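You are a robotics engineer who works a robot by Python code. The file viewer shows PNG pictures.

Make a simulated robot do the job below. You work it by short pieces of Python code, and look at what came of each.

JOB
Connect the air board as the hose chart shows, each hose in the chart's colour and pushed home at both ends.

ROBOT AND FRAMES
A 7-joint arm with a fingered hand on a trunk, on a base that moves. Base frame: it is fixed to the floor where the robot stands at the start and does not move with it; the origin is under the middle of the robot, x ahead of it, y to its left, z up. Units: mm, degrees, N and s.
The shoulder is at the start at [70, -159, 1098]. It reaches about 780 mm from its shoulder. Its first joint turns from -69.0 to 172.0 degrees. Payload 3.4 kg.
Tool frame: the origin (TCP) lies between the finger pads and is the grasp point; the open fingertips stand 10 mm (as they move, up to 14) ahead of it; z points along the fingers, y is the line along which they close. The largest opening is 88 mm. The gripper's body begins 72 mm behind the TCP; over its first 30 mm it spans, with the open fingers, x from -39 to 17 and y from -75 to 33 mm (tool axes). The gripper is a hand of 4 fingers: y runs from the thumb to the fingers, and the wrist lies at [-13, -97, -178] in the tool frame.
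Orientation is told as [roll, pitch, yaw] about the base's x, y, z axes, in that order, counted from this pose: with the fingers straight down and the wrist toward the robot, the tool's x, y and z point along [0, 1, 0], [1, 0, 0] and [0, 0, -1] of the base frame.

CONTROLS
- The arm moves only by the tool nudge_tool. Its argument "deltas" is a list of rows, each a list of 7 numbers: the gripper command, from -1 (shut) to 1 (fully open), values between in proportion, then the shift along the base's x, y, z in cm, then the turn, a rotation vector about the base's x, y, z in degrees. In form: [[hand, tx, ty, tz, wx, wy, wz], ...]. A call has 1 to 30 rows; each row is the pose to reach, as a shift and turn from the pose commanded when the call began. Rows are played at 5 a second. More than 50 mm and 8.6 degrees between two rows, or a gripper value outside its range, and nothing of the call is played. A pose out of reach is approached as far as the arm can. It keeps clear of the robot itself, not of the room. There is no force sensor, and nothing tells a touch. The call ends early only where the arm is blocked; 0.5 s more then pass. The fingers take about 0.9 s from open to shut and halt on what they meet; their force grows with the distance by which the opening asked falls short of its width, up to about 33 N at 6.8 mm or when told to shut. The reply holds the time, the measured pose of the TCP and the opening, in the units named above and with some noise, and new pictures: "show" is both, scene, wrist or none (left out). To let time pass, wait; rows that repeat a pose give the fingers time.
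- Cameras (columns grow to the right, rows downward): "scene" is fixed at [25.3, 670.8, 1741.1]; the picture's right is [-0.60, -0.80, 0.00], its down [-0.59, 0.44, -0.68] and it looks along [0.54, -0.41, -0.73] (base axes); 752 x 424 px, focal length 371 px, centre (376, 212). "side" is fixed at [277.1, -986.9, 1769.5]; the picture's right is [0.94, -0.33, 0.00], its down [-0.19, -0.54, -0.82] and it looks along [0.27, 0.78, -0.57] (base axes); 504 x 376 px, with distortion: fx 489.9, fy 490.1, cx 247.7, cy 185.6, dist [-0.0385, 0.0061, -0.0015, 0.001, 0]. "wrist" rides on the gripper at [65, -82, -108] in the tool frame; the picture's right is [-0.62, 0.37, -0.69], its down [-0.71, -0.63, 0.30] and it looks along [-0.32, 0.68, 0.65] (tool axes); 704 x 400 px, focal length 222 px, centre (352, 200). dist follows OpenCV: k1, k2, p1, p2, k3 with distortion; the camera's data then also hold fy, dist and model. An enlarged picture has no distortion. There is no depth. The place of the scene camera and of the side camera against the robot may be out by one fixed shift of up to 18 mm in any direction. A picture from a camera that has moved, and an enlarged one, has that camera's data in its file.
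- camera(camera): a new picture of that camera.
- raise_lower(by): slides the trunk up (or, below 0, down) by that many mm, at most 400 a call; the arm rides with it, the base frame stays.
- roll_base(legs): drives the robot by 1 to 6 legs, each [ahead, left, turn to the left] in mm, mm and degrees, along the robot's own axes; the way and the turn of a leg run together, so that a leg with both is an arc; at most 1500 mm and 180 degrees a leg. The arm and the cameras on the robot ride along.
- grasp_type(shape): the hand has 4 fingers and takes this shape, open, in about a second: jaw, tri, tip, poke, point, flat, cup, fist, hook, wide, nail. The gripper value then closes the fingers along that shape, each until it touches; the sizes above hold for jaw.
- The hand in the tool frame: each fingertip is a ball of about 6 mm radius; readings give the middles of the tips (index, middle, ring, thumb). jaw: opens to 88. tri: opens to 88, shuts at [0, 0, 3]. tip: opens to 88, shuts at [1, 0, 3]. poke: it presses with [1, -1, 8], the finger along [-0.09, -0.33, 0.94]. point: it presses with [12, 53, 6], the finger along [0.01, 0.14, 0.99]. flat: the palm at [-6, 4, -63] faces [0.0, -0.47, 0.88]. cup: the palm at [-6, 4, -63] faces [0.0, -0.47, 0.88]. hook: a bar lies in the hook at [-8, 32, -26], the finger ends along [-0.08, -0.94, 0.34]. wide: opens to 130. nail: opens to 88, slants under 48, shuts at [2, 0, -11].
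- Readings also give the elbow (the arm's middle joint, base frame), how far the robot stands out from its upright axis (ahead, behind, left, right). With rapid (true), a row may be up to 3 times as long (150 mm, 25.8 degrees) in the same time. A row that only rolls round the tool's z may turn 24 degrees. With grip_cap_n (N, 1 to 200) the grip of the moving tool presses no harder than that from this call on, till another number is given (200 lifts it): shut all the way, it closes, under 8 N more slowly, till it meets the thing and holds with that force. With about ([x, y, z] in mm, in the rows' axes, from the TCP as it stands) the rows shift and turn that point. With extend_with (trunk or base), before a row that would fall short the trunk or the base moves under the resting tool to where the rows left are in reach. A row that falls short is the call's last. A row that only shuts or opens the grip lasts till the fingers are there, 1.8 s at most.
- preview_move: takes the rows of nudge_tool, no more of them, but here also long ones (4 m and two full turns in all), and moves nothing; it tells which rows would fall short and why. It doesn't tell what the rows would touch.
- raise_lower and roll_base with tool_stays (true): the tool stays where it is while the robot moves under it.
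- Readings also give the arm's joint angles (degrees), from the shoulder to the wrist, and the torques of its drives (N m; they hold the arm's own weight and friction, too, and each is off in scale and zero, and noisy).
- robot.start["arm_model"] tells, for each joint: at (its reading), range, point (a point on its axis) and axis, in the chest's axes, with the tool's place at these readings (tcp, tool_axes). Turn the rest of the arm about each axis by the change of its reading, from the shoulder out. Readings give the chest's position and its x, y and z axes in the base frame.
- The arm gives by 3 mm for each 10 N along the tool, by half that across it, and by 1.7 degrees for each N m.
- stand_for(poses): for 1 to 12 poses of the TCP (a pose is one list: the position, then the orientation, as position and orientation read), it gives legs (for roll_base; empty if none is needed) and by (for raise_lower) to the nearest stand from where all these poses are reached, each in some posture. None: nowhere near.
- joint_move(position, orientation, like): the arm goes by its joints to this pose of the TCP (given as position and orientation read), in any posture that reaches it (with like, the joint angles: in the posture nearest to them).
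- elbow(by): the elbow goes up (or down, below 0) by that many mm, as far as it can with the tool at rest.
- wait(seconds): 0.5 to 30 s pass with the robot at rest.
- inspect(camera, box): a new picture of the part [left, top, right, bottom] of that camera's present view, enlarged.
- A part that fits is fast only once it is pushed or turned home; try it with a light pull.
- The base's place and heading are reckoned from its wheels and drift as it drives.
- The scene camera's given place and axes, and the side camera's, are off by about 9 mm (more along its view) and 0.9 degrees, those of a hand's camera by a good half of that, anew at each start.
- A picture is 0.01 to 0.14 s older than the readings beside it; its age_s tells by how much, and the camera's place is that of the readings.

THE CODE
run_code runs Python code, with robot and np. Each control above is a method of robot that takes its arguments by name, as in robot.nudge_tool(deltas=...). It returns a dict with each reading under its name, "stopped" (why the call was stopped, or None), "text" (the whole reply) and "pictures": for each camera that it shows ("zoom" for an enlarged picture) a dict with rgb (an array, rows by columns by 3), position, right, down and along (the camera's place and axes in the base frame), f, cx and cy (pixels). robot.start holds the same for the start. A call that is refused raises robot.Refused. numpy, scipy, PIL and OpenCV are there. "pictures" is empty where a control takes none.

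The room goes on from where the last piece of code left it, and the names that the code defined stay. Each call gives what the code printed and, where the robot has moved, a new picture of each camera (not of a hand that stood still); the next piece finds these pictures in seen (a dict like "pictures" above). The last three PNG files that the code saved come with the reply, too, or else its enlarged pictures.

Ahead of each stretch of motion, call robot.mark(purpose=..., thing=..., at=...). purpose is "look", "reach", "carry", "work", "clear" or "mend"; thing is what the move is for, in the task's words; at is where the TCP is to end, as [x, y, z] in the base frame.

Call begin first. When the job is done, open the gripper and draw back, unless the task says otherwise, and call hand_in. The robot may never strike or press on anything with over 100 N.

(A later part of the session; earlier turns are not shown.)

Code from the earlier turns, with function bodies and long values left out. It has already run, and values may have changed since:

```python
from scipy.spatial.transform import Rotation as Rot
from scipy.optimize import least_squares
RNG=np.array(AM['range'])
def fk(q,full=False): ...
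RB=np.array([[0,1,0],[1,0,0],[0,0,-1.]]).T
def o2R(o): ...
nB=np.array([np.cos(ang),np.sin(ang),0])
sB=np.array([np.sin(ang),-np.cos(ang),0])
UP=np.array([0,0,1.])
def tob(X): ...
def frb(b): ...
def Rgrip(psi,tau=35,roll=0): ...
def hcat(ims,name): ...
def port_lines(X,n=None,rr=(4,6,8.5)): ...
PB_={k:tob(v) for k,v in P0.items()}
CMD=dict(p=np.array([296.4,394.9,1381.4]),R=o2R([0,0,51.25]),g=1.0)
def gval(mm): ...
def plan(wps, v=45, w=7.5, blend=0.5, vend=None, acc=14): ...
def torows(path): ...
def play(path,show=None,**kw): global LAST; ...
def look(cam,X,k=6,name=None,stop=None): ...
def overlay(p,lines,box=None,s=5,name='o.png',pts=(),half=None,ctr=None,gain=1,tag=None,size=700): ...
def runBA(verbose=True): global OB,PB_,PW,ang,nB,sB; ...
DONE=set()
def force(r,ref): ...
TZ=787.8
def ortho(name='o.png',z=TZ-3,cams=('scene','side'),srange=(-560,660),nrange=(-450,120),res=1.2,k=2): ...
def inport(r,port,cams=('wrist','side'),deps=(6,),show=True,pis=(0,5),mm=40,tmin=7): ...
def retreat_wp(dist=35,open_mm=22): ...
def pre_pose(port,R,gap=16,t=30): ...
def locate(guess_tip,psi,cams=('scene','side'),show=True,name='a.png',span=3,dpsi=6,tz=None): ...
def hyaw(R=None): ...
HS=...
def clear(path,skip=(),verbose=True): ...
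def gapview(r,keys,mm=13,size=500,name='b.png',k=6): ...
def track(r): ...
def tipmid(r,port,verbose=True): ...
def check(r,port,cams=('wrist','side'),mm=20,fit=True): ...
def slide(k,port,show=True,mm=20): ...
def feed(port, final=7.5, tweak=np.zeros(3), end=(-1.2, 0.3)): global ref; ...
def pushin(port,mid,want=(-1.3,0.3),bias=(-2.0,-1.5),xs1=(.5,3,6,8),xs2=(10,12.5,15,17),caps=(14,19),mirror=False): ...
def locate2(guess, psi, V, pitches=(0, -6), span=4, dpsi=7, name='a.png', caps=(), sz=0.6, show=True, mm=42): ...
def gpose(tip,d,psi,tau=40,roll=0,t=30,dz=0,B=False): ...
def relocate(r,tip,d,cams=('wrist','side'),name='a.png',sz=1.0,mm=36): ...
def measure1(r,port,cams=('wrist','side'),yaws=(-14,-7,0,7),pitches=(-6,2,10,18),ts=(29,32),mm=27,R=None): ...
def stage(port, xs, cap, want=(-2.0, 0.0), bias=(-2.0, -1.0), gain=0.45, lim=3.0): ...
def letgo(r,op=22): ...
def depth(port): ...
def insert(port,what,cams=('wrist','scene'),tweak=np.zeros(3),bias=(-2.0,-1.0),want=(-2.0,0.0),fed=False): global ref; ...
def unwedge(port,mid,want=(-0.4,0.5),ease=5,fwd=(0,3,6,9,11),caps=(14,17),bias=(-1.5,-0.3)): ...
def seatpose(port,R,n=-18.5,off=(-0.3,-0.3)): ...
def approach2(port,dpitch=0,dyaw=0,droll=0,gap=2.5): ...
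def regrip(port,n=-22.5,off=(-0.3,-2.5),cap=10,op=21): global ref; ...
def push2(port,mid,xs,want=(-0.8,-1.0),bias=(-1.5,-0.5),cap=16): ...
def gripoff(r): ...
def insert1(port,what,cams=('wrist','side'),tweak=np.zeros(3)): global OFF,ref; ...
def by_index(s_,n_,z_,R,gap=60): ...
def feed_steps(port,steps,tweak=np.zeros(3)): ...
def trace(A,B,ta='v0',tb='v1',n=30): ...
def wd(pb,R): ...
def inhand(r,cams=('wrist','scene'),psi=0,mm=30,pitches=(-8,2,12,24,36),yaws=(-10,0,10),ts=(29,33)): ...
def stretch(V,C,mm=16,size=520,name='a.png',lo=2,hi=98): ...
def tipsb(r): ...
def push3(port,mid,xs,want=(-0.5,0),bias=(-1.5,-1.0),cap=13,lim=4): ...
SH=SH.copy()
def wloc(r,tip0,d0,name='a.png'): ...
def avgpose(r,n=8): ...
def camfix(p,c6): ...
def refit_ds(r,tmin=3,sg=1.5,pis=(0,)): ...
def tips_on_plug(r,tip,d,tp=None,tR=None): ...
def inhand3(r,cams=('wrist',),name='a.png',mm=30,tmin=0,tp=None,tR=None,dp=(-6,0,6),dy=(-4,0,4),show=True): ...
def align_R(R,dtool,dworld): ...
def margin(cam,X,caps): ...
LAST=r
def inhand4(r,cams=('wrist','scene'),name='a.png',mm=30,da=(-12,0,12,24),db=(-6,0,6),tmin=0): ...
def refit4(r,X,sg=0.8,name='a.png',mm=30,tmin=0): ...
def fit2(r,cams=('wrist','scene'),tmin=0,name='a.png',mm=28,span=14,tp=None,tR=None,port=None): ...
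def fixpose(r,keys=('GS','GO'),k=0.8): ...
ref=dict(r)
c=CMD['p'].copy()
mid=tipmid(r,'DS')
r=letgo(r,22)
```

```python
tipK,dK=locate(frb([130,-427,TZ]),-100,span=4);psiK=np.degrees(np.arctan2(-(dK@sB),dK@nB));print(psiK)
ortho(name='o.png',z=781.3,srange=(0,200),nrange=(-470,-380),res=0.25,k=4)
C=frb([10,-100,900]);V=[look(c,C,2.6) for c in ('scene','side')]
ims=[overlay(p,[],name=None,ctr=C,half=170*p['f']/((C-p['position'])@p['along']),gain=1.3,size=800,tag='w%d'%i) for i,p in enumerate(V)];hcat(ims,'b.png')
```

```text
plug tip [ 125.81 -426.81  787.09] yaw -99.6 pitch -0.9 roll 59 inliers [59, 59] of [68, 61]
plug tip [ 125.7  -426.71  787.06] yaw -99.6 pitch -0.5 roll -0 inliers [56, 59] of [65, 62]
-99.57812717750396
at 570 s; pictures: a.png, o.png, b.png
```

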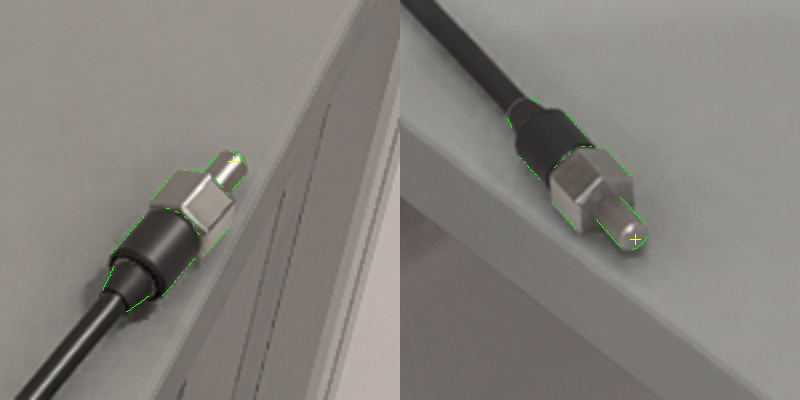

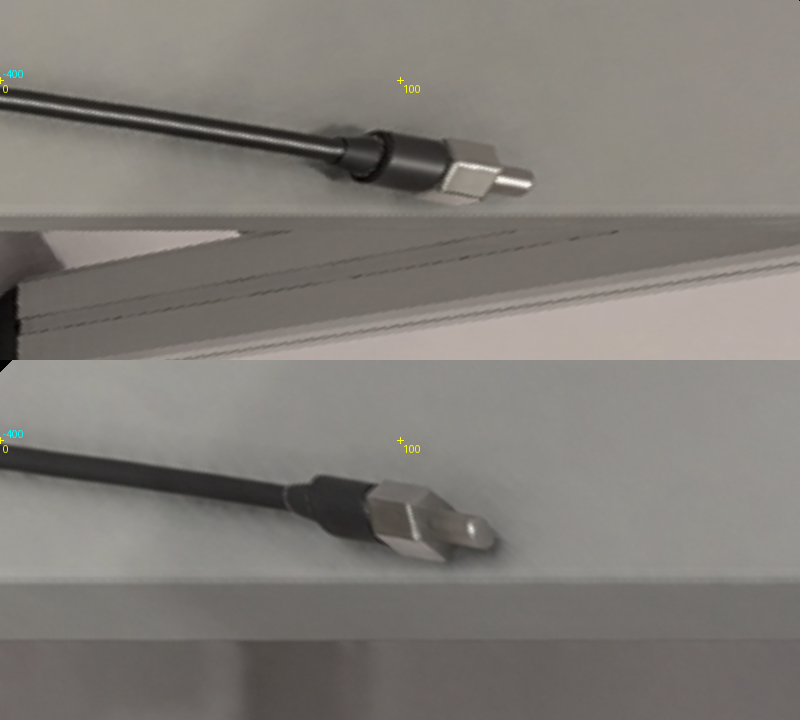

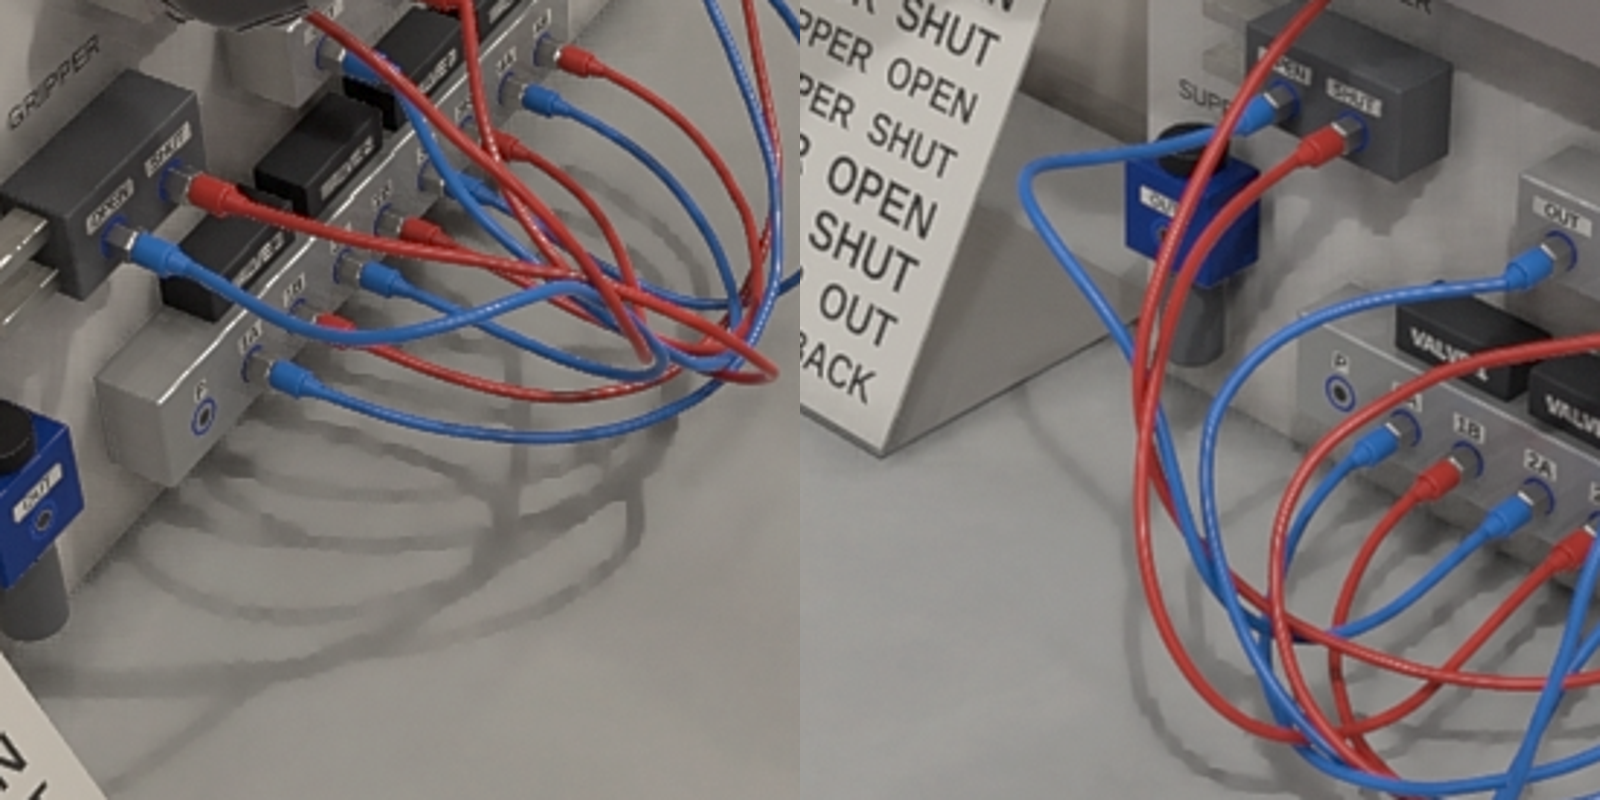

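```python
GOh=trace([(190,268),(260,308),(330,335),(400,335),(470,318),(540,292),(590,286),(625,305),(650,338)],[(x-800,y) for x,y in [(1245,130),(1170,148),(1100,157),(1050,161),(1028,178),(1040,225),(1085,290),(1125,350),(1165,450),(1195,550),(1230,620)]],'w0','w1',n=14);print(np.round(GOh))
R2h=trace([(320,20),(400,85),(480,160),(560,240),(610,295),(645,355)],[(x-800,y) for x,y in [(1400,-50),(1320,5),(1240,110),(1185,220),(1150,330),(1143,420),(1170,510),(1220,570),(1300,625)]],'w0','w1',n=10);print(np.round(R2h))
def hosegap(path,hoses):
    best=(1e9,)
    for i,(p,R,_) in enumerate(path):
        for nm,C,rad in HS:
            X=tob(p+R@np.array(C,float))
            for j,Hh in enumerate(hoses):
                dd_=np.linalg.norm(Hh[:,:3]-X,axis=1).min()-rad-3
                if dd_<best[0]: best=(round(dd_,1),nm,i,j)
    return best
for roll in (-7,-12,-18,-25):
    R_=Rgrip(0,34,roll);pth=[(pre_pose('P',R_,x,32),R_,-1) for x in(60,18,-15)];print(roll,hosegap(pth,[GOh,R2h]),end=' ');clear(pth)
```

```text
[[ -37.  -36.  985.    0.]
 [ -41.  -54.  986.    0.]
 [ -46.  -74.  988.    0.]
 [ -51.  -94.  992.    0.]
 [ -55. -114.  998.    0.]
 [ -52. -130. 1002.    0.]
 [ -46. -144. 1005.    0.]
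 [ -37. -155. 1007.    0.]
 [ -25. -164. 1007.    0.]
 [ -10. -171. 1006.    0.]
 [  16. -174.  991.    1.]
 [  43. -176.  972.    1.]
 [  63. -180.  947.    0.]
 [  78. -183.  919.    0.]]
[[  29.  -63. 1073.    0.]
 [  30.  -80. 1064.    0.]
 [  31.  -97. 1053.    0.]
 [  33. -113. 1040.    0.]
 [  35. -128. 1026.    0.]
 [  38. -142. 1012.    0.]
 [  42. -157.  995.    0.]
 [  47. -170.  977.    0.]
 [  55. -181.  953.    0.]
 [  70. -184.  917.    1.]]
-7 (np.float64(8.4), 'w2', 2, 0) clear [('plug1A', (np.float64(13.5), 'kn2', 2)), ('man', (np.float64(23.3), 'ix', 2)), ('plugGO', (np.float64(36.4), 'palm', 2)), ('grip', (np.float64(40.6), 'cam', 2))]
-12 (np.float64(19.3), 'w2', 2, 0) clear [('plug1A', (np.float64(16.2), 'kn2', 2)), ('man', (np.float64(23.3), 'ix', 2)), ('sup', (np.float64(35.1), 'cam', 2)), ('plugGO', (np.float64(40.4), 'palm', 2))]
-18 (np.float64(32.6), 'w2', 2, 0) clear [('plug1A', (np.float64(19.3), 'kn2', 2)), ('man', (np.float64(23.3), 'ix', 2)), ('sup', (np.float64(25.0), 'cam', 2)), ('chart', (np.float64(40.1), 'cam', 2))]
-25 (np.float64(48.3), 'w2', 2, 0) clear [('sup', (np.float64(17.0), 'cam', 2)), ('plug1A', (np.float64(22.9), 'kn2', 2)), ('man', (np.float64(23.3), 'ix', 2)), ('chart', (np.float64(25.6), 'cam', 2))]
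at 570 s; pictures: none, as the robot has not moved
```

```python
g,Rg=gpose(tipK,dK,psiK,34,-1.5,32.5,-1.0);op=gval(21)
st=[retreat_wp(50,22),(frb([0,-205,1110]),Rgrip(-18,34,-6),op,45),(frb([62,-360,950]),Rgrip(-72,34,-3),op,45),(g+42*UP+6*nB,Rg,op,40)]
path=plan(st+[(g+12*UP,Rg,op,20),(g-0.5*UP,Rg,op,10)]);m_=clear(path[2:]);print(hosegap(path[3:],[GOh,R2h]),[round(wd(tob(p),R)) for p,R,_ in path]);rr=robot.preview_move(deltas=torows(path));print(len(path),rr['text'])
Rp=Rgrip(0,34,-14);pp=pre_pose('P',Rp,18,32)
key=[(x[0],x[1],0) for x in st]+[(g,Rg,0),(g+30*UP+10*nB,Rg,0),(frb([25,-335,835]),Rgrip(-58,34,-6),0),(frb([-5,-205,852]),Rgrip(-16,34,-12),0),(pp-45*nB,Rp,0),(pp+45*nB,Rp,0)]
rr=robot.preview_move(deltas=torows(key));print(rr['text'])
```

```text
clear [('table', (np.float64(9.9), 'kn5', 19)), ('plugDS', (np.float64(39.5), 'kn1', 0)), ('door', (np.float64(60.0), 'ix', 0)), ('board', (np.float64(86.1), 'ix', 0))]
(np.float64(62.2), 'kn5', 0, 1) [463, 455, 445, 430, 412, 396, 384, 374, 367, 360, 352, 344, 336, 328, 323, 322, 324, 328, 336, 344, 350, 352]
22 would fall short: row 7, 8, 9, 10, 11, 12, 13, 14, 15, 16, 17, 18, 19, 20, 21, 22 (row 7: the arm would meet the robot's body; short by 9.0 mm and 1.0 degrees; another posture of the arm reaches the last pose; with extend_with the robot looks for a place from which the rows are in reach)
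fingertips at the last pose, as now bent (base frame): [[486.0, 32.0, 786.0], [498.0, 67.0, 817.0], [496.0, 82.0, 815.0], [520.0, 42.0, 785.0]]
would fall short: row 2, 3, 4, 5, 6, 7, 8, 9, 10 (row 2: the arm would meet the robot's body; short by 12.0 mm and 1.0 degrees; another posture of the arm reaches the last pose; with extend_with the robot looks for a place from which the rows are in reach)
fingertips at the last pose, as now bent (base frame): [[844.0, 287.0, 857.0], [805.0, 298.0, 883.0], [790.0, 293.0, 880.0], [829.0, 317.0, 849.0]]
at 570 s; pictures: scene, wrist, side
```

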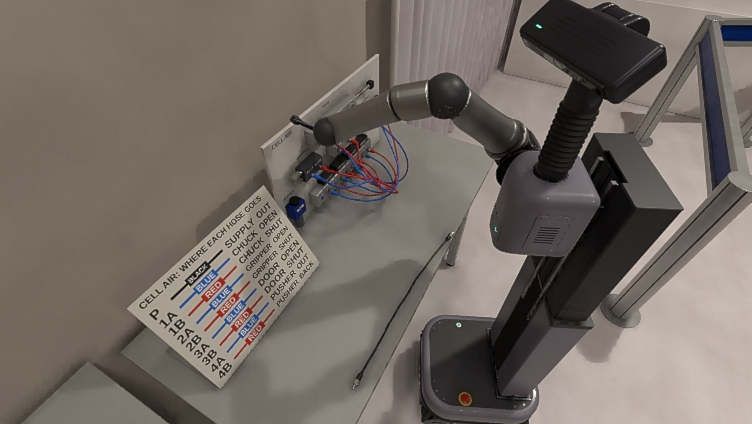

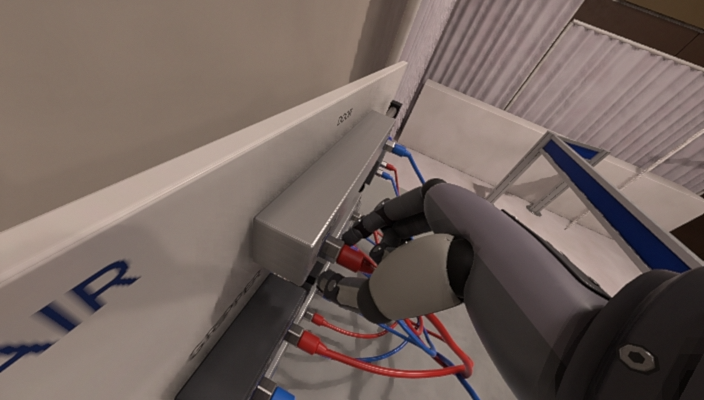

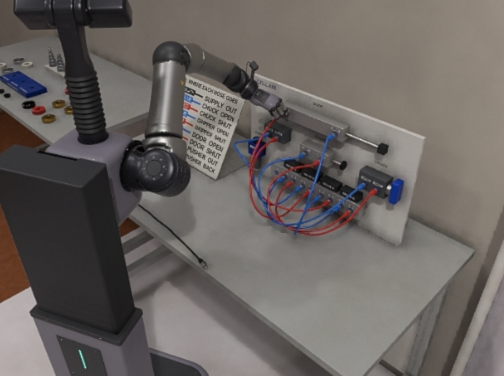

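```python
tipL,dL=locate(frb([-455,-391,TZ]),90,cams=('scene',),span=4,name='a.png');psiL=np.degrees(np.arctan2(-(dL@sB),dL@nB));print(psiL)
V=[look(c,PW['SUP'],6) for c in ('scene','side')];ims=[]
for i,p in enumerate(V):
    q=dict(p);q['rgb']=np.clip((p['rgb'].astype(float)-10)*1.8,0,255);ims.append(overlay(q,port_lines(PW['SUP'],rr=(3.7,9)),name=None,ctr=PW['SUP'],half=16*p['f']/((PW['SUP']-p['position'])@p['along']),gain=1.3,size=600,tag='v%d'%i))
hcat(ims,'b.png');print(PB_['SUP'])
g,Rg=gpose(tipL,dL,psiL,34,-2.5,32.5,-1.5);op=gval(24)
Rp=Rgrip(0,35,-5);pp=pre_pose('SUP',Rp,18,32)
st=[retreat_wp(50,22),(frb([-120,-150,1100]),Rgrip(22,34,-6),op,45),(frb([-330,-310,930]),Rgrip(68,34,-4),op,45),(g+42*UP+6*sB+4*nB,Rg,op,40)]
path=plan(st+[(g+12*UP,Rg,op,20),(g-0.5*UP,Rg,op,10)]);m_=clear(path[2:]);print(hosegap(path[3:],[GOh,R2h]),[round(wd(tob(p),R)) for p,R,_ in path]);rr=robot.preview_move(deltas=torows(path));print(len(path),rr['text'].split('\n')[0])
key=[(x[0],x[1],0) for x in st]+[(g,Rg,0),(g+30*UP+10*nB,Rg,0),(frb([-290,-270,850]),Rgrip(55,34,-4),0),(frb([-140,-175,885]),Rgrip(14,35,-5),0),(pp-45*nB,Rp,0),(pp+45*nB,Rp,0)]
rr=robot.preview_move(deltas=torows(key));print(rr['text'].split('\n')[0]);clear([(pp+33*nB,Rp,0)]);print(hosegap([(pp+33*nB,Rp,0),(pp,Rp,0),(pp-60*nB,Rp,0)],[GOh,R2h]))
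```

```text
plug tip [-455.3  -390.83  787.98] yaw 89.9 pitch 0.4 roll 8 inliers [57] of [68]
plug tip [-455.43 -390.81  787.9 ] yaw 89.8 pitch 0.2 roll 31 inliers [55] of [61]
89.88006735641096
[-109.95    0.    888.1 ]
clear [('table', (np.float64(9.7), 'kn5', 20)), ('plugDS', (np.float64(37.3), 'kn1', 0)), ('door', (np.float64(55.9), 'ix', 0)), ('board', (np.float64(81.8), 'ix', 0))]
(np.float64(55.3), 'kn2', 0, 1) [463, 456, 446, 433, 419, 408, 399, 392, 387, 383, 383, 386, 393, 402, 414, 427, 441, 457, 474, 487, 496, 500, 502]
23 would fall short: row 10, 11, 12, 13, 14, 15, 16, 17, 18, 19, 20, 21, 22, 23 (row 10: the arm would meet the robot's body; short by 25.0 mm and 4.0 degrees; the last pose is in reach with the trunk moved by -50.0 mm; with extend_with the robot looks for a place from which the rows are in reach)
would fall short: row 8, 9 (row 8: joint 6, 7 at its end (1 is at the shoulder); short by 97.0 mm and 22.0 degrees; another posture of the arm reaches the last pose; with extend_with the robot looks for a place from which the rows are in reach)
clear [('sup', (np.float64(23.8), 'ix', 0)), ('chart', (np.float64(33.9), 'th', 0)), ('plugGO', (np.float64(41.2), 'ix2', 0)), ('grip', (np.float64(48.6), 'ix2', 0))]
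(np.float64(40.4), 'ix2', 1, 0)
at 570 s; pictures: scene, wrist, side, a.png, b.png
```

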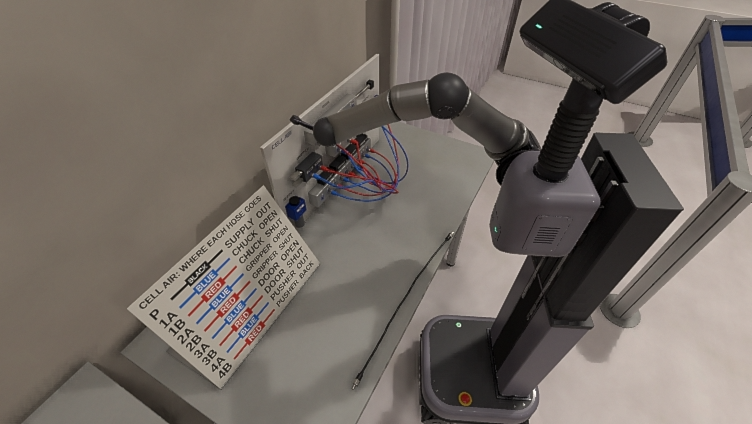

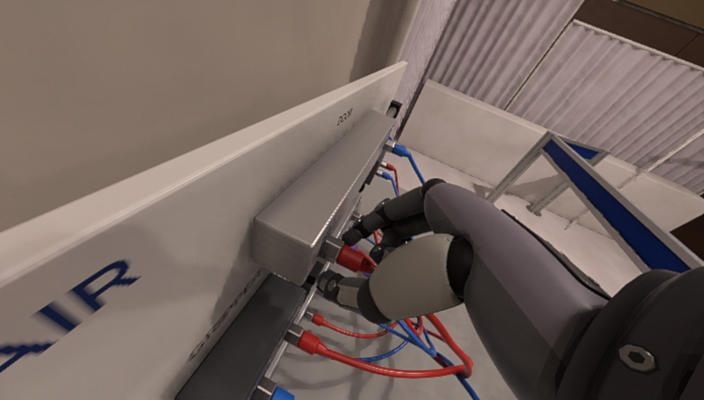

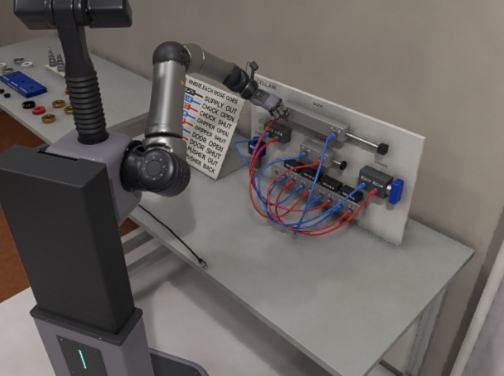

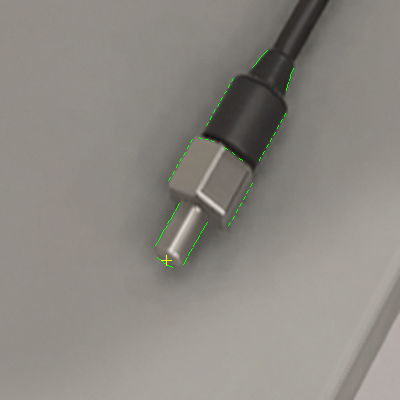

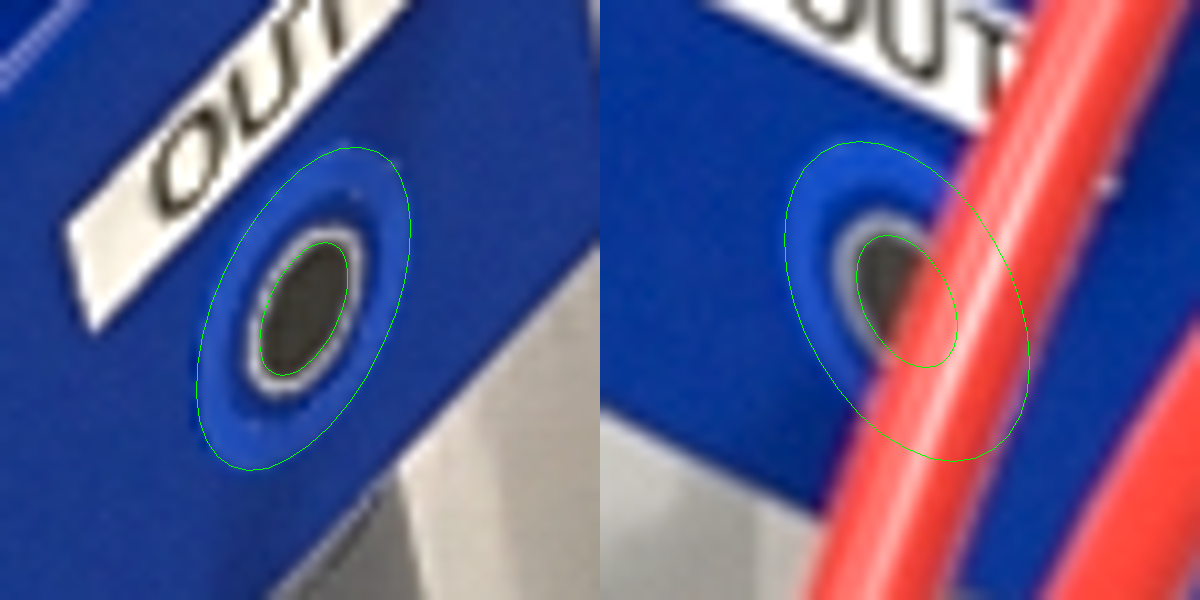

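```python
Cc=np.array(r['chest position']);Rc=np.array(r['chest axes']).T
def fkb(q,dz=0):
    p,R,pts,axs=fk(np.array(q,float),True);return Cc+dz*UP+Rc@p,Rc@R,[Cc+dz*UP+Rc@x for x in pts]
def ikb(p,R,q0,dz=0,wq=0.02):
    q0=np.array(q0,float)
    def res(q):
        p_,R_,_=fkb(q,dz);return np.r_[p_-p,np.degrees(Rot.from_matrix(R_@R.T).as_rotvec())*3,(q-q0)*wq]
    s=least_squares(res,np.clip(q0,RNG[:,0]+1,RNG[:,1]-1),bounds=(RNG[:,0],RNG[:,1]));return s.x,np.linalg.norm(s.fun[:6])
gK,RK=gpose(tipK,dK,psiK,34,-1.5,32.5,-1.0);gL,RL=g,Rg
qn=np.array(r['joint angles']);pr_,Rr_=frb([-10,-110,1135]),Rgrip(5,34,-7);qa,e=ikb(pr_,Rr_,qn);print('retreat',np.round(qa),e)
for nm,p_,R_,seeds in (('KR',gK+90*UP,RK,([90,20,20,110,120,90,-20],[70,40,40,110,100,100,0],[100,0,10,110,150,70,-60])),('KL',gL+90*UP,RL,([104,3,20,90,4,46,20],[90,-10,30,70,-10,40,40]))):
    for sd in seeds:
        q,e=ikb(p_,R_,sd);P_=[fkb(qa*(1-u)+q*u) for u in np.linspace(0,1,21)];pth=[(a,b,0) for a,b,_ in P_]
        print(nm,np.round(q),'err %.1f'%e,'elbow',np.round(tob(P_[-1][2][3])),'clear',round(clear(pth,verbose=False)),hosegap(pth,[GOh,R2h]));print('   ',[tuple(int(v) for v in tob(a)) for a,_,_ in P_[::4]])
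```

```text
retreat [160. -23.  -1. 103. -39. -57. 151.] 0.006601449274490675
KR [127.  11.   9. 129. 164.  50.  66.] err 0.0 elbow [  73. -295. 1301.] clear 77 (np.float64(16.1), 'ix', 4, 0)
    [(-10, -109, 1134), (-96, -156, 1010), (-136, -148, 971), (-67, -139, 921), (48, -236, 862), (91, -421, 878)]
KR [103.  53.  44. 129. 121.  78. 104.] err 0.0 elbow [ 242. -275. 1180.] clear 54 (np.float64(4.7), 'cam', 11, 0)
    [(-10, -109, 1134), (-128, -168, 982), (-185, -179, 944), (-121, -175, 888), (0, -269, 833), (91, -421, 878)]
KR [127.  11.   9. 129. 164.  50.  66.] err 0.0 elbow [  73. -295. 1301.] clear 77 (np.float64(16.1), 'ix', 4, 0)
    [(-10, -109, 1134), (-96, -156, 1010), (-136, -148, 971), (-67, -139, 921), (48, -236, 862), (91, -421, 878)]
KL [ 95. -23.  59.  83.  45.  72. -17.] err 0.0 elbow [ -95. -363. 1165.] clear 85 (np.float64(57.0), 'kn6', 3, 0)
    [(-10, -109, 1134), (-188, -170, 985), (-333, -278, 921), (-424, -356, 917), (-456, -380, 914), (-420, -389, 878)]
KL [ 95. -23.  59.  83.  45.  72. -17.] err 0.0 elbow [ -95. -363. 1165.] clear 85 (np.float64(57.0), 'kn6', 3, 0)
    [(-10, -109, 1134), (-188, -170, 985), (-333, -278, 921), (-424, -356, 917), (-456, -380, 914), (-420, -389, 878)]
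at 570 s; pictures: none, as the robot has not moved
```

```python
import inspect as _i
from PIL import Image
a=robot.camera(camera='scene')['pictures']['scene'];b=robot.camera(camera='side')['pictures']['side'];c=robot.camera(camera='wrist')['pictures']['wrist']
Image.fromarray(a['rgb']).resize((1504,848),Image.LANCZOS).save('a.png')
Image.fromarray(b['rgb']).resize((1260,940),Image.LANCZOS).save('b.png')
Image.fromarray(c['rgb']).resize((1408,800),Image.LANCZOS).save('c.png')
print(tob(tipL),psiL,tob(gL),tob(tipK),psiK,tob(gK))
```

```text
[-455.3  -390.83  787.98] 89.88006735641096 [-420.29 -389.99  788.22] [ 125.81 -426.81  787.09] -99.57812717750396 [  91.14 -421.92  788.55]
at 570 s; pictures: a.png, b.png, c.png
```

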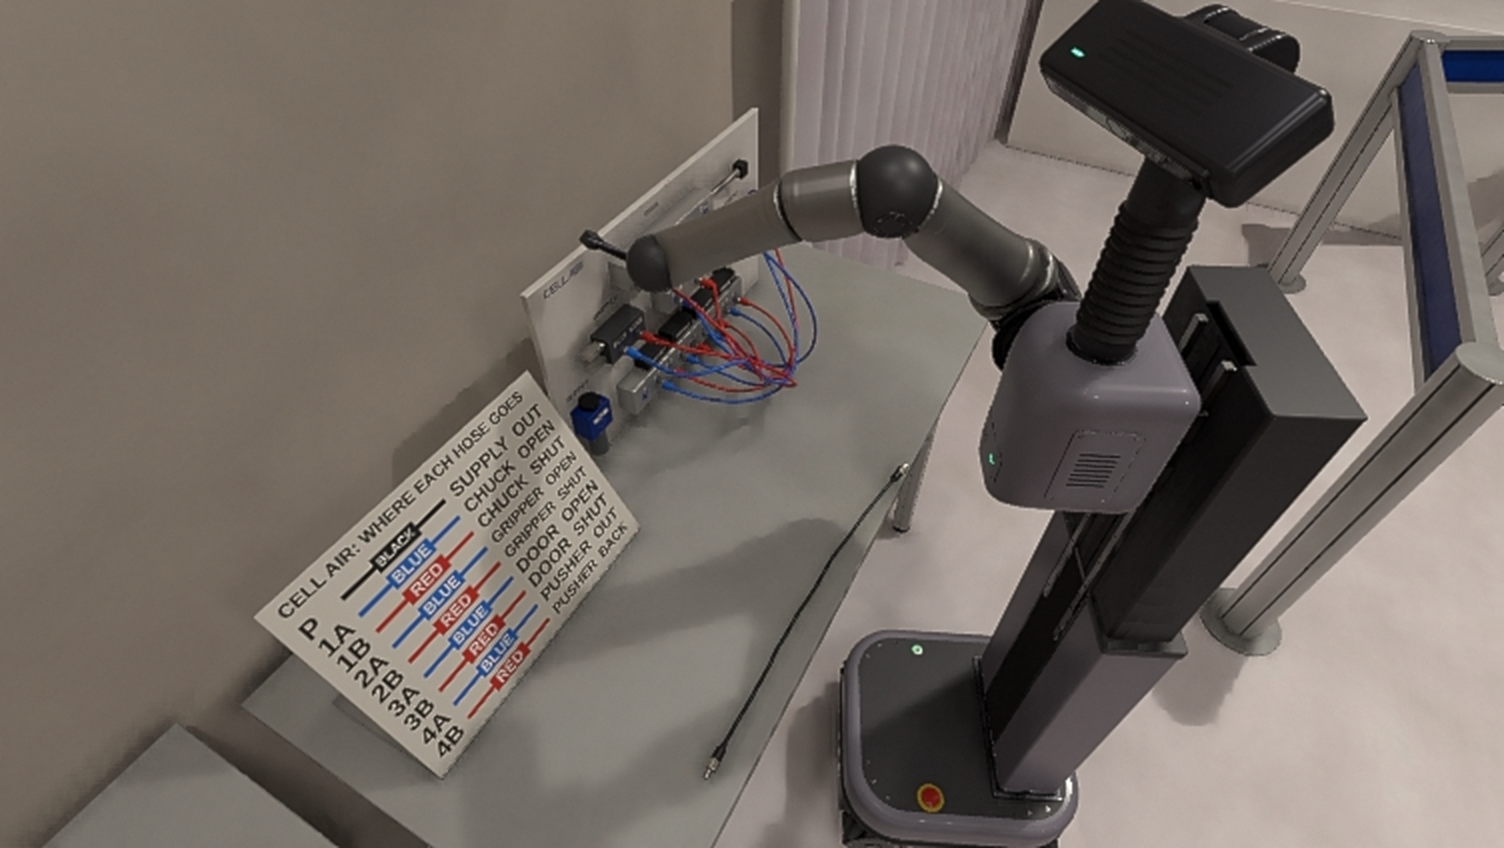

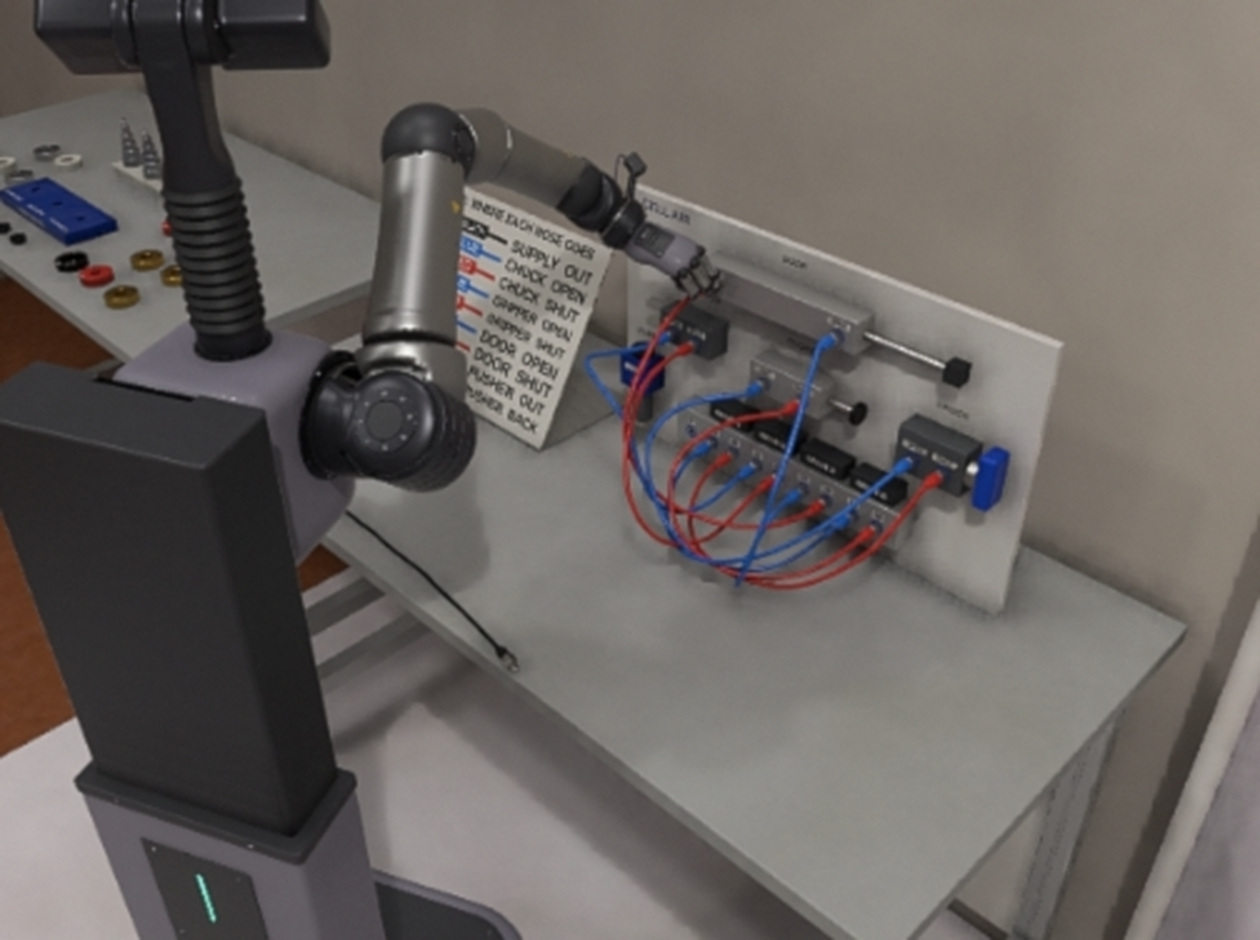

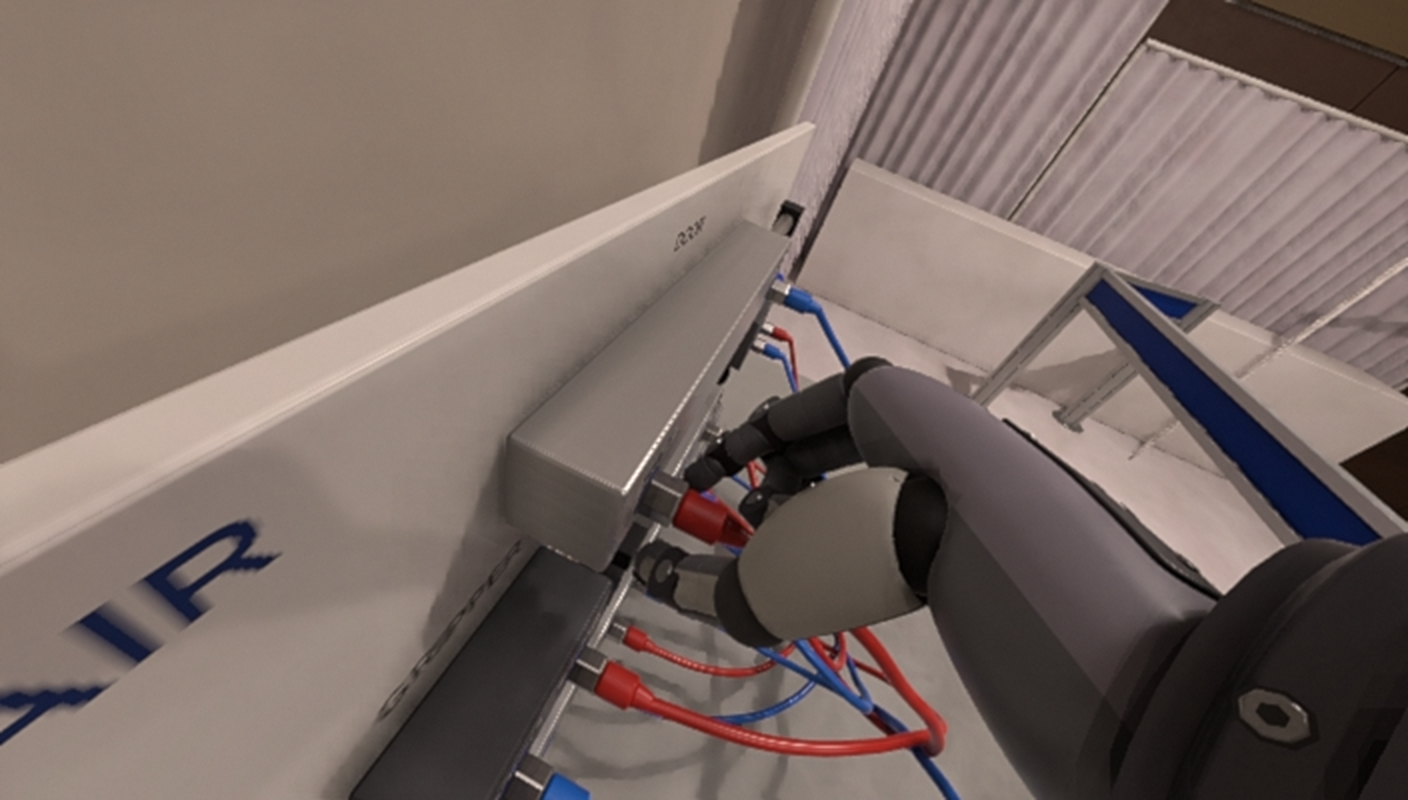

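```python
def R2o(R): return Rot.from_matrix(R@RB.T).as_euler('xyz',degrees=True)
print(R2o(o2R(LAST['orientation'])),RNG.T)
RpS=Rgrip(0,35,-5)
for nm,p_,R_ in [('overKL',gL+90*UP,RL),('KL',gL,RL),('mid1',frb([-290,-270,850]),Rgrip(55,35,-3)),('mid2',frb([-140,-175,885]),Rgrip(14,35,-5)),('preSUP',pre_pose('SUP',RpS,18,32),RpS),('inSUP',pre_pose('SUP',RpS,-14,32),RpS)]:
    print(nm,tob(p_),round(wd(tob(p_),R_)))
    for dz in (0,-50):
        for q0 in ([95,-23,59,83,45,72,-17],[104,3,20,102,4,46,20]):
            q,e=ikb(p_,R_,q0,dz);print('   ',dz,np.round(q),round(e,1),np.round(tob(fkb(q,dz)[2][3])))
print(robot.stand_for(poses=[[*p_,*R2o(R_)] for p_,R_ in [(gL,RL),(gL+90*UP,RL),(pre_pose('SUP',RpS,-14,32),RpS),(gK,RK)]])['text'])
```

```text
[ 32.9  -7.  -64.1] [[ -66.  -23. -147.    2. -164. -115. -172.]
 [ 170.  147.  147.  144.  164.  115.  172.]]
overKL [-420.29 -389.99  878.22] 466
    0 [ 20. -23.  35. 113. -36.  51.  57.] 0.0 [ -66. -345. 1083.]
    0 [ 45.  -3. -17. 132. -61.  16. 108.] 0.0 [ -89. -355. 1149.]
    -50 [ 30. -23.  36. 117. -27.  52.  58.] 0.0 [ -70. -337. 1078.]
    -50 [ 53.  -1. -12. 136. -55.  17. 106.] 0.0 [ -84. -351. 1135.]
KL [-420.29 -389.99  788.22] 502
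    0 [ -0. -23.  38.  99. -56.  44.  51.] 0.1 [ -49. -384. 1000.]
    0 [ 30.  -6. -25. 118. -71.  11. 110.] 0.0 [ -92. -377. 1083.]
    -50 [ 12. -23.  35. 108. -44.  48.  56.] 0.0 [ -60. -358.  997.]
    -50 [ 39.  -4. -21. 127. -65.  14. 109.] 0.0 [ -91. -363. 1070.]
mid1 [-290. -270.  850.] 441
    0 [ 34. -14.  18. 121. -15.  59.  92.] 0.0 [ -36. -305. 1138.]
    0 [ 43.  12. -21. 140. -56.  33. 129.] 0.0 [ -36. -305. 1138.]
    -50 [ 42. -13.  21. 126.  -9.  61.  91.] 0.0 [ -30. -301. 1127.]
    -50 [ 52.  12. -19. 144. -48.  34. 128.] 2.3 [ -34. -304. 1130.]
mid2 [-140. -175.  885.] 438
    0 [ 44.  -1.  13. 122.  10.  68. 109.] 0.0 [  20. -274. 1182.]
    0 [ 53.  25. -26. 141. -31.  42. 146.] 0.0 [  20. -274. 1182.]
    -50 [ 53.  -1.  12. 126.  17.  68. 107.] 0.0 [  24. -280. 1177.]
    -50 [ 63.  24. -28. 144. -22.  41. 144.] 1.7 [  20. -283. 1181.]
preSUP [-107.68  -52.94  890.77] 523
    0 [38. -1. 14. 90. 10. 64. 91.] 0.0 [  23. -272. 1153.]
    0 [ 47.  25. -25. 109. -31.  38. 128.] 0.0 [  23. -272. 1153.]
    -50 [45.  1. 14. 95. 13. 67. 90.] 0.0 [  32. -269. 1138.]
    -50 [ 54.  27. -25. 114. -28.  41. 127.] 0.0 [  32. -269. 1138.]
inSUP [-107.68  -20.94  890.77] 546
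    0 [35. -3. 15. 77.  8. 61. 83.] 0.0 [  11. -278. 1138.]
    0 [ 44.  23. -24.  96. -33.  35. 120.] 0.0 [  11. -278. 1138.]
    -50 [42. -1. 15. 83. 11. 65. 82.] 0.0 [  21. -273. 1122.]
    -50 [ 51.  25. -24. 102. -30.  39. 119.] 0.0 [  21. -273. 1122.]
legs: [[75.0, 75.0, 0.0]]
by: 0.0
at 570 s; pictures: scene, wrist, side
```

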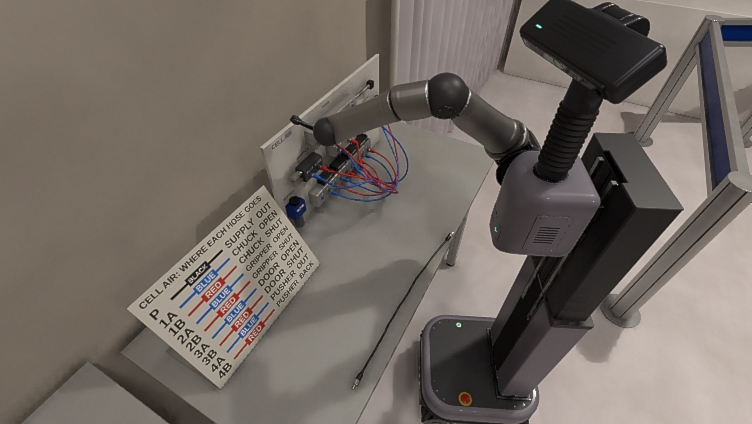

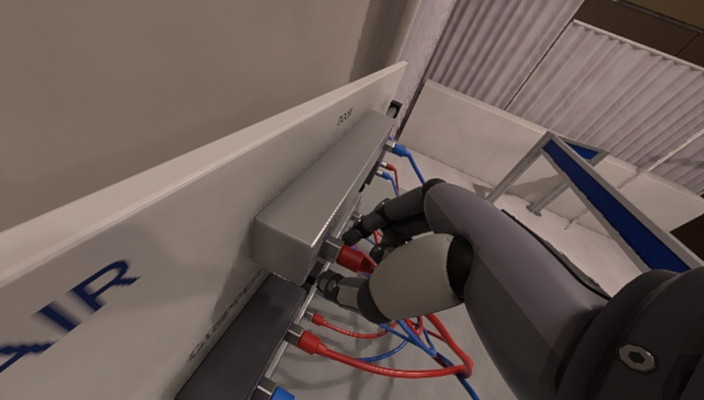

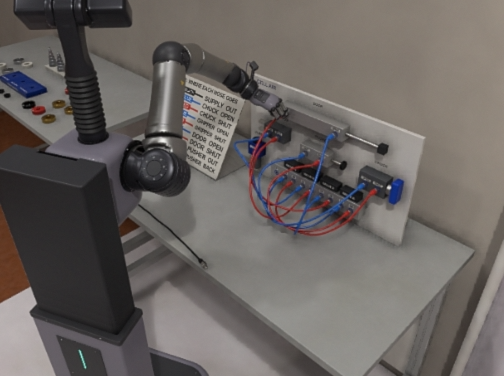

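```python
print(Cc,Rc)
p_,R_,pts=fkb(LAST['joint angles']);print(p_,LAST['position'],R2o(R_),[tob(x) for x in pts],tob(LAST['elbow']),tob(SH))
p_,R_,pts=fkb([95,-23,59,83,45,72,-17]);print(tob(p_),R2o(R_),R2o(RL),[tob(x) for x in pts])
print(tob(LAST['chest position']),sB,nB)
```

```text
[ 254.1    1.1 1159.3] [[ 0.63 -0.78  0.  ]
 [ 0.78  0.63  0.  ]
 [-0.    0.    1.  ]]
[ -10.71  385.85 1614.69] [839.8, 277.7, 1081.4] [ 99.28 -33.09  65.67] [array([  69.13, -559.96, 1159.47]), array([ 129.55, -531.7 , 1159.43]), array([  89.51, -554.26, 1229.62]), array([ -28.91, -605.07, 1379.8 ]), array([ -98.99, -628.39, 1443.84]), array([-275.58, -665.42, 1527.41]), array([-324.28, -674.57, 1551.42])] [ -20.14 -375.26 1341.7 ] [ 130.35 -530.99 1161.  ]
[-193.56 -675.72 1344.03] [ 43.72  48.43 168.67] [34.   -2.5  26.02] [array([  69.13, -559.96, 1159.47]), array([ 129.55, -531.7 , 1159.43]), array([  62.71, -518.24, 1208.32]), array([ -96.  , -514.96, 1326.47]), array([-172.92, -529.62, 1385.  ]), array([-313.75, -615.55, 1496.  ]), array([-288.49, -632.62, 1450.15])]
[  15.27 -662.21 1159.3 ] [ 0.44 -0.9   0.  ] [0.9  0.44 0.  ]
at 570 s; pictures: none, as the robot has not moved
```

```python
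am=robot.start['arm_model'];print(type(am),am if not isinstance(am,dict) else am.keys())
js=am['joints'] if isinstance(am,dict) and 'joints' in am else None
q0=np.array([j['at'] for j in js],float);print(q0)
p_,R_,pts=fkb(LAST['joint angles']);print(p_,LAST['position'],R2o(R_))
for nm,p_,R_ in [('overKL',gL+90*UP,RL),('KL',gL,RL),('mid1',frb([-290,-270,850]),Rgrip(55,35,-3)),('mid2',frb([-140,-175,885]),Rgrip(14,35,-5)),('preSUP',pre_pose('SUP',RpS,18,32),RpS),('inSUP',pre_pose('SUP',RpS,-14,32),RpS)]:
    print(nm,tob(p_),round(wd(tob(p_),R_)))
    for dz_ in (0,-50):
        for qq in ([95,-23,59,83,45,72,-17],[104,3,20,102,4,46,20]):
            q_,e_=ikb(p_,R_,qq,dz_);print('   ',dz_,np.round(q_),round(e_,1),np.round(tob(fkb(q_,dz_)[2][3])))
```

```text
<class 'dict'> dict_keys(['at', 'range', 'point', 'axis', 'slides', 'tcp', 'tool_axes'])
Traceback (most recent call last):
  File "code336", line 3, in <module>
    q0=np.array([j['at'] for j in js],float);print(q0)
                                  ^^
TypeError: 'NoneType' object is not iterable
at 570 s; pictures: none, as the robot has not moved
```

```python
q0=np.array(am['at'],float);print(q0)
p_,R_,pts=fkb(LAST['joint angles']);print(p_,LAST['position'],R2o(R_))
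for nm,p_,R_ in [('overKL',gL+90*UP,RL),('KL',gL,RL),('mid1',frb([-290,-270,850]),Rgrip(55,35,-3)),('mid2',frb([-140,-175,885]),Rgrip(14,35,-5)),('preSUP',pre_pose('SUP',RpS,18,32),RpS),('inSUP',pre_pose('SUP',RpS,-14,32),RpS)]:
    print(nm,tob(p_),round(wd(tob(p_),R_)))
    for dz_ in (0,-50):
        for qq in ([95,-23,59,83,45,72,-17],[104,3,20,102,4,46,20]):
            q_,e_=ikb(p_,R_,qq,dz_);print('   ',dz_,np.round(q_),round(e_,1),np.round(tob(fkb(q_,dz_)[2][3])))
```

```text
[ 149.38  -14.82   99.18   53.91  106.06  104.97 -107.36]
[ 840.52  277.51 1082.21] [839.8, 277.7, 1081.4] [ 33.01  -6.82 -64.14]
overKL [-420.29 -389.99  878.22] 466
    0 [ 95. -23.  59.  83.  45.  72. -17.] 0.0 [ -95. -363. 1165.]
    0 [ 95. -23.  59.  83.  45.  72. -17.] 0.0 [ -95. -363. 1165.]
    -50 [101. -20.  65.  88.  49.  75. -20.] 0.0 [ -86. -355. 1144.]
    -50 [107. -23.  61.  88.  55.  70. -16.] 0.0 [ -93. -369. 1167.]
KL [-420.29 -389.99  788.22] 502
    0 [ 74. -23.  56.  70.  29.  71. -19.] 0.0 [ -88. -375. 1076.]
    0 [ 74. -23.  56.  70.  29.  71. -19.] 0.0 [ -88. -375. 1076.]
    -50 [ 86. -23.  57.  79.  38.  72. -18.] 0.0 [ -94. -364. 1075.]
    -50 [ 86. -23.  57.  79.  38.  72. -18.] 0.0 [ -94. -364. 1075.]
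mid1 [-290. -270.  850.] 441
    0 [93. -9. 54. 92. 51. 89.  4.] 0.0 [ -46. -312. 1155.]
    0 [ 99. -14.  48.  92.  58.  82.   9.] 0.0 [ -62. -327. 1182.]
    -50 [99. -6. 59. 97. 55. 91.  2.] 0.0 [ -36. -306. 1139.]
    -50 [107. -11.  52.  97.  63.  84.   6.] 0.0 [ -51. -325. 1170.]
mid2 [-140. -175.  885.] 438
    0 [ 97.   7.  54.  92.  71. 102.  18.] 0.0 [  22. -273. 1179.]
    0 [103.   3.  47.  93.  78.  95.  20.] 0.0 [   5. -284. 1204.]
    -50 [104.   9.  56.  97.  75. 104.  16.] 0.0 [  32. -274. 1164.]
    -50 [111.   4.  49.  97.  82.  97.  18.] 0.0 [  16. -288. 1191.]
preSUP [-107.68  -52.94  890.77] 523
    0 [ 90.   9.  59.  61.  67. 100.  -0.] 0.0 [  28. -270. 1145.]
    0 [93.  7. 52. 61. 73. 96.  1.] 0.0 [  20. -273. 1157.]
    -50 [ 97.  11.  60.  66.  69. 103.  -2.] 0.0 [  38. -266. 1127.]
    -50 [100.   9.  52.  66.  76.  99.  -0.] 0.0 [  29. -271. 1142.]
inSUP [-107.68  -20.94  890.77] 546
    0 [87.  6. 61. 48. 64. 97. -8.] 0.0 [  15. -276. 1130.]
    0 [89.  5. 55. 48. 69. 94. -7.] 0.0 [  11. -278. 1138.]
    -50 [ 94.   9.  61.  54.  66. 100.  -9.] 0.0 [  26. -270. 1113.]
    -50 [96.  7. 55. 54. 72. 98. -8.] 0.0 [  21. -273. 1123.]
at 570 s; pictures: none, as the robot has not moved
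```

```python
RpP=Rgrip(0,34,-14)
for nm,p_,R_ in [('KL',gL,RL),('overKL',gL+90*UP,RL),('inSUP',pre_pose('SUP',RpS,-14,32),RpS),('KR',gK,RK),('overKR',gK+60*UP,RK),('inP',pre_pose('P',RpP,-14,32),RpP)]:
    print(nm,robot.stand_for(poses=[[*p_,*R2o(R_)]])['text'].replace('\n',' '))
path=plan([retreat_wp(50,22),(frb([-10,-110,1135]),Rgrip(5,34,-7),gval(24))],v=40);clear(path);print(hosegap(path,[GOh,R2h]));print(robot.preview_move(deltas=torows(path))['text'])
```

```text
KL legs: [] by: -100.0
overKL legs: [] by: 0.0
inSUP legs: [[75.0, 75.0, 0.0]] by: 0.0
KR legs: [] by: 0.0
overKR legs: [] by: 0.0
inP legs: [[75.0, 0.0, 0.0]] by: 0.0
clear [('plugDS', (np.float64(4.6), 'kn5', 0)), ('door', (np.float64(23.3), 'ix', 0)), ('board', (np.float64(57.4), 'ix', 0)), ('grip', (np.float64(90.9), 'kn1', 0))]
(np.float64(14.7), 'kn5', 0, 1)
every row is in reach
fingertips at the last pose, as now bent (base frame): [[748.0, 253.0, 1135.0], [710.0, 258.0, 1164.0], [696.0, 252.0, 1162.0], [730.0, 283.0, 1131.0]]
at 570 s; pictures: scene, wrist, side
```

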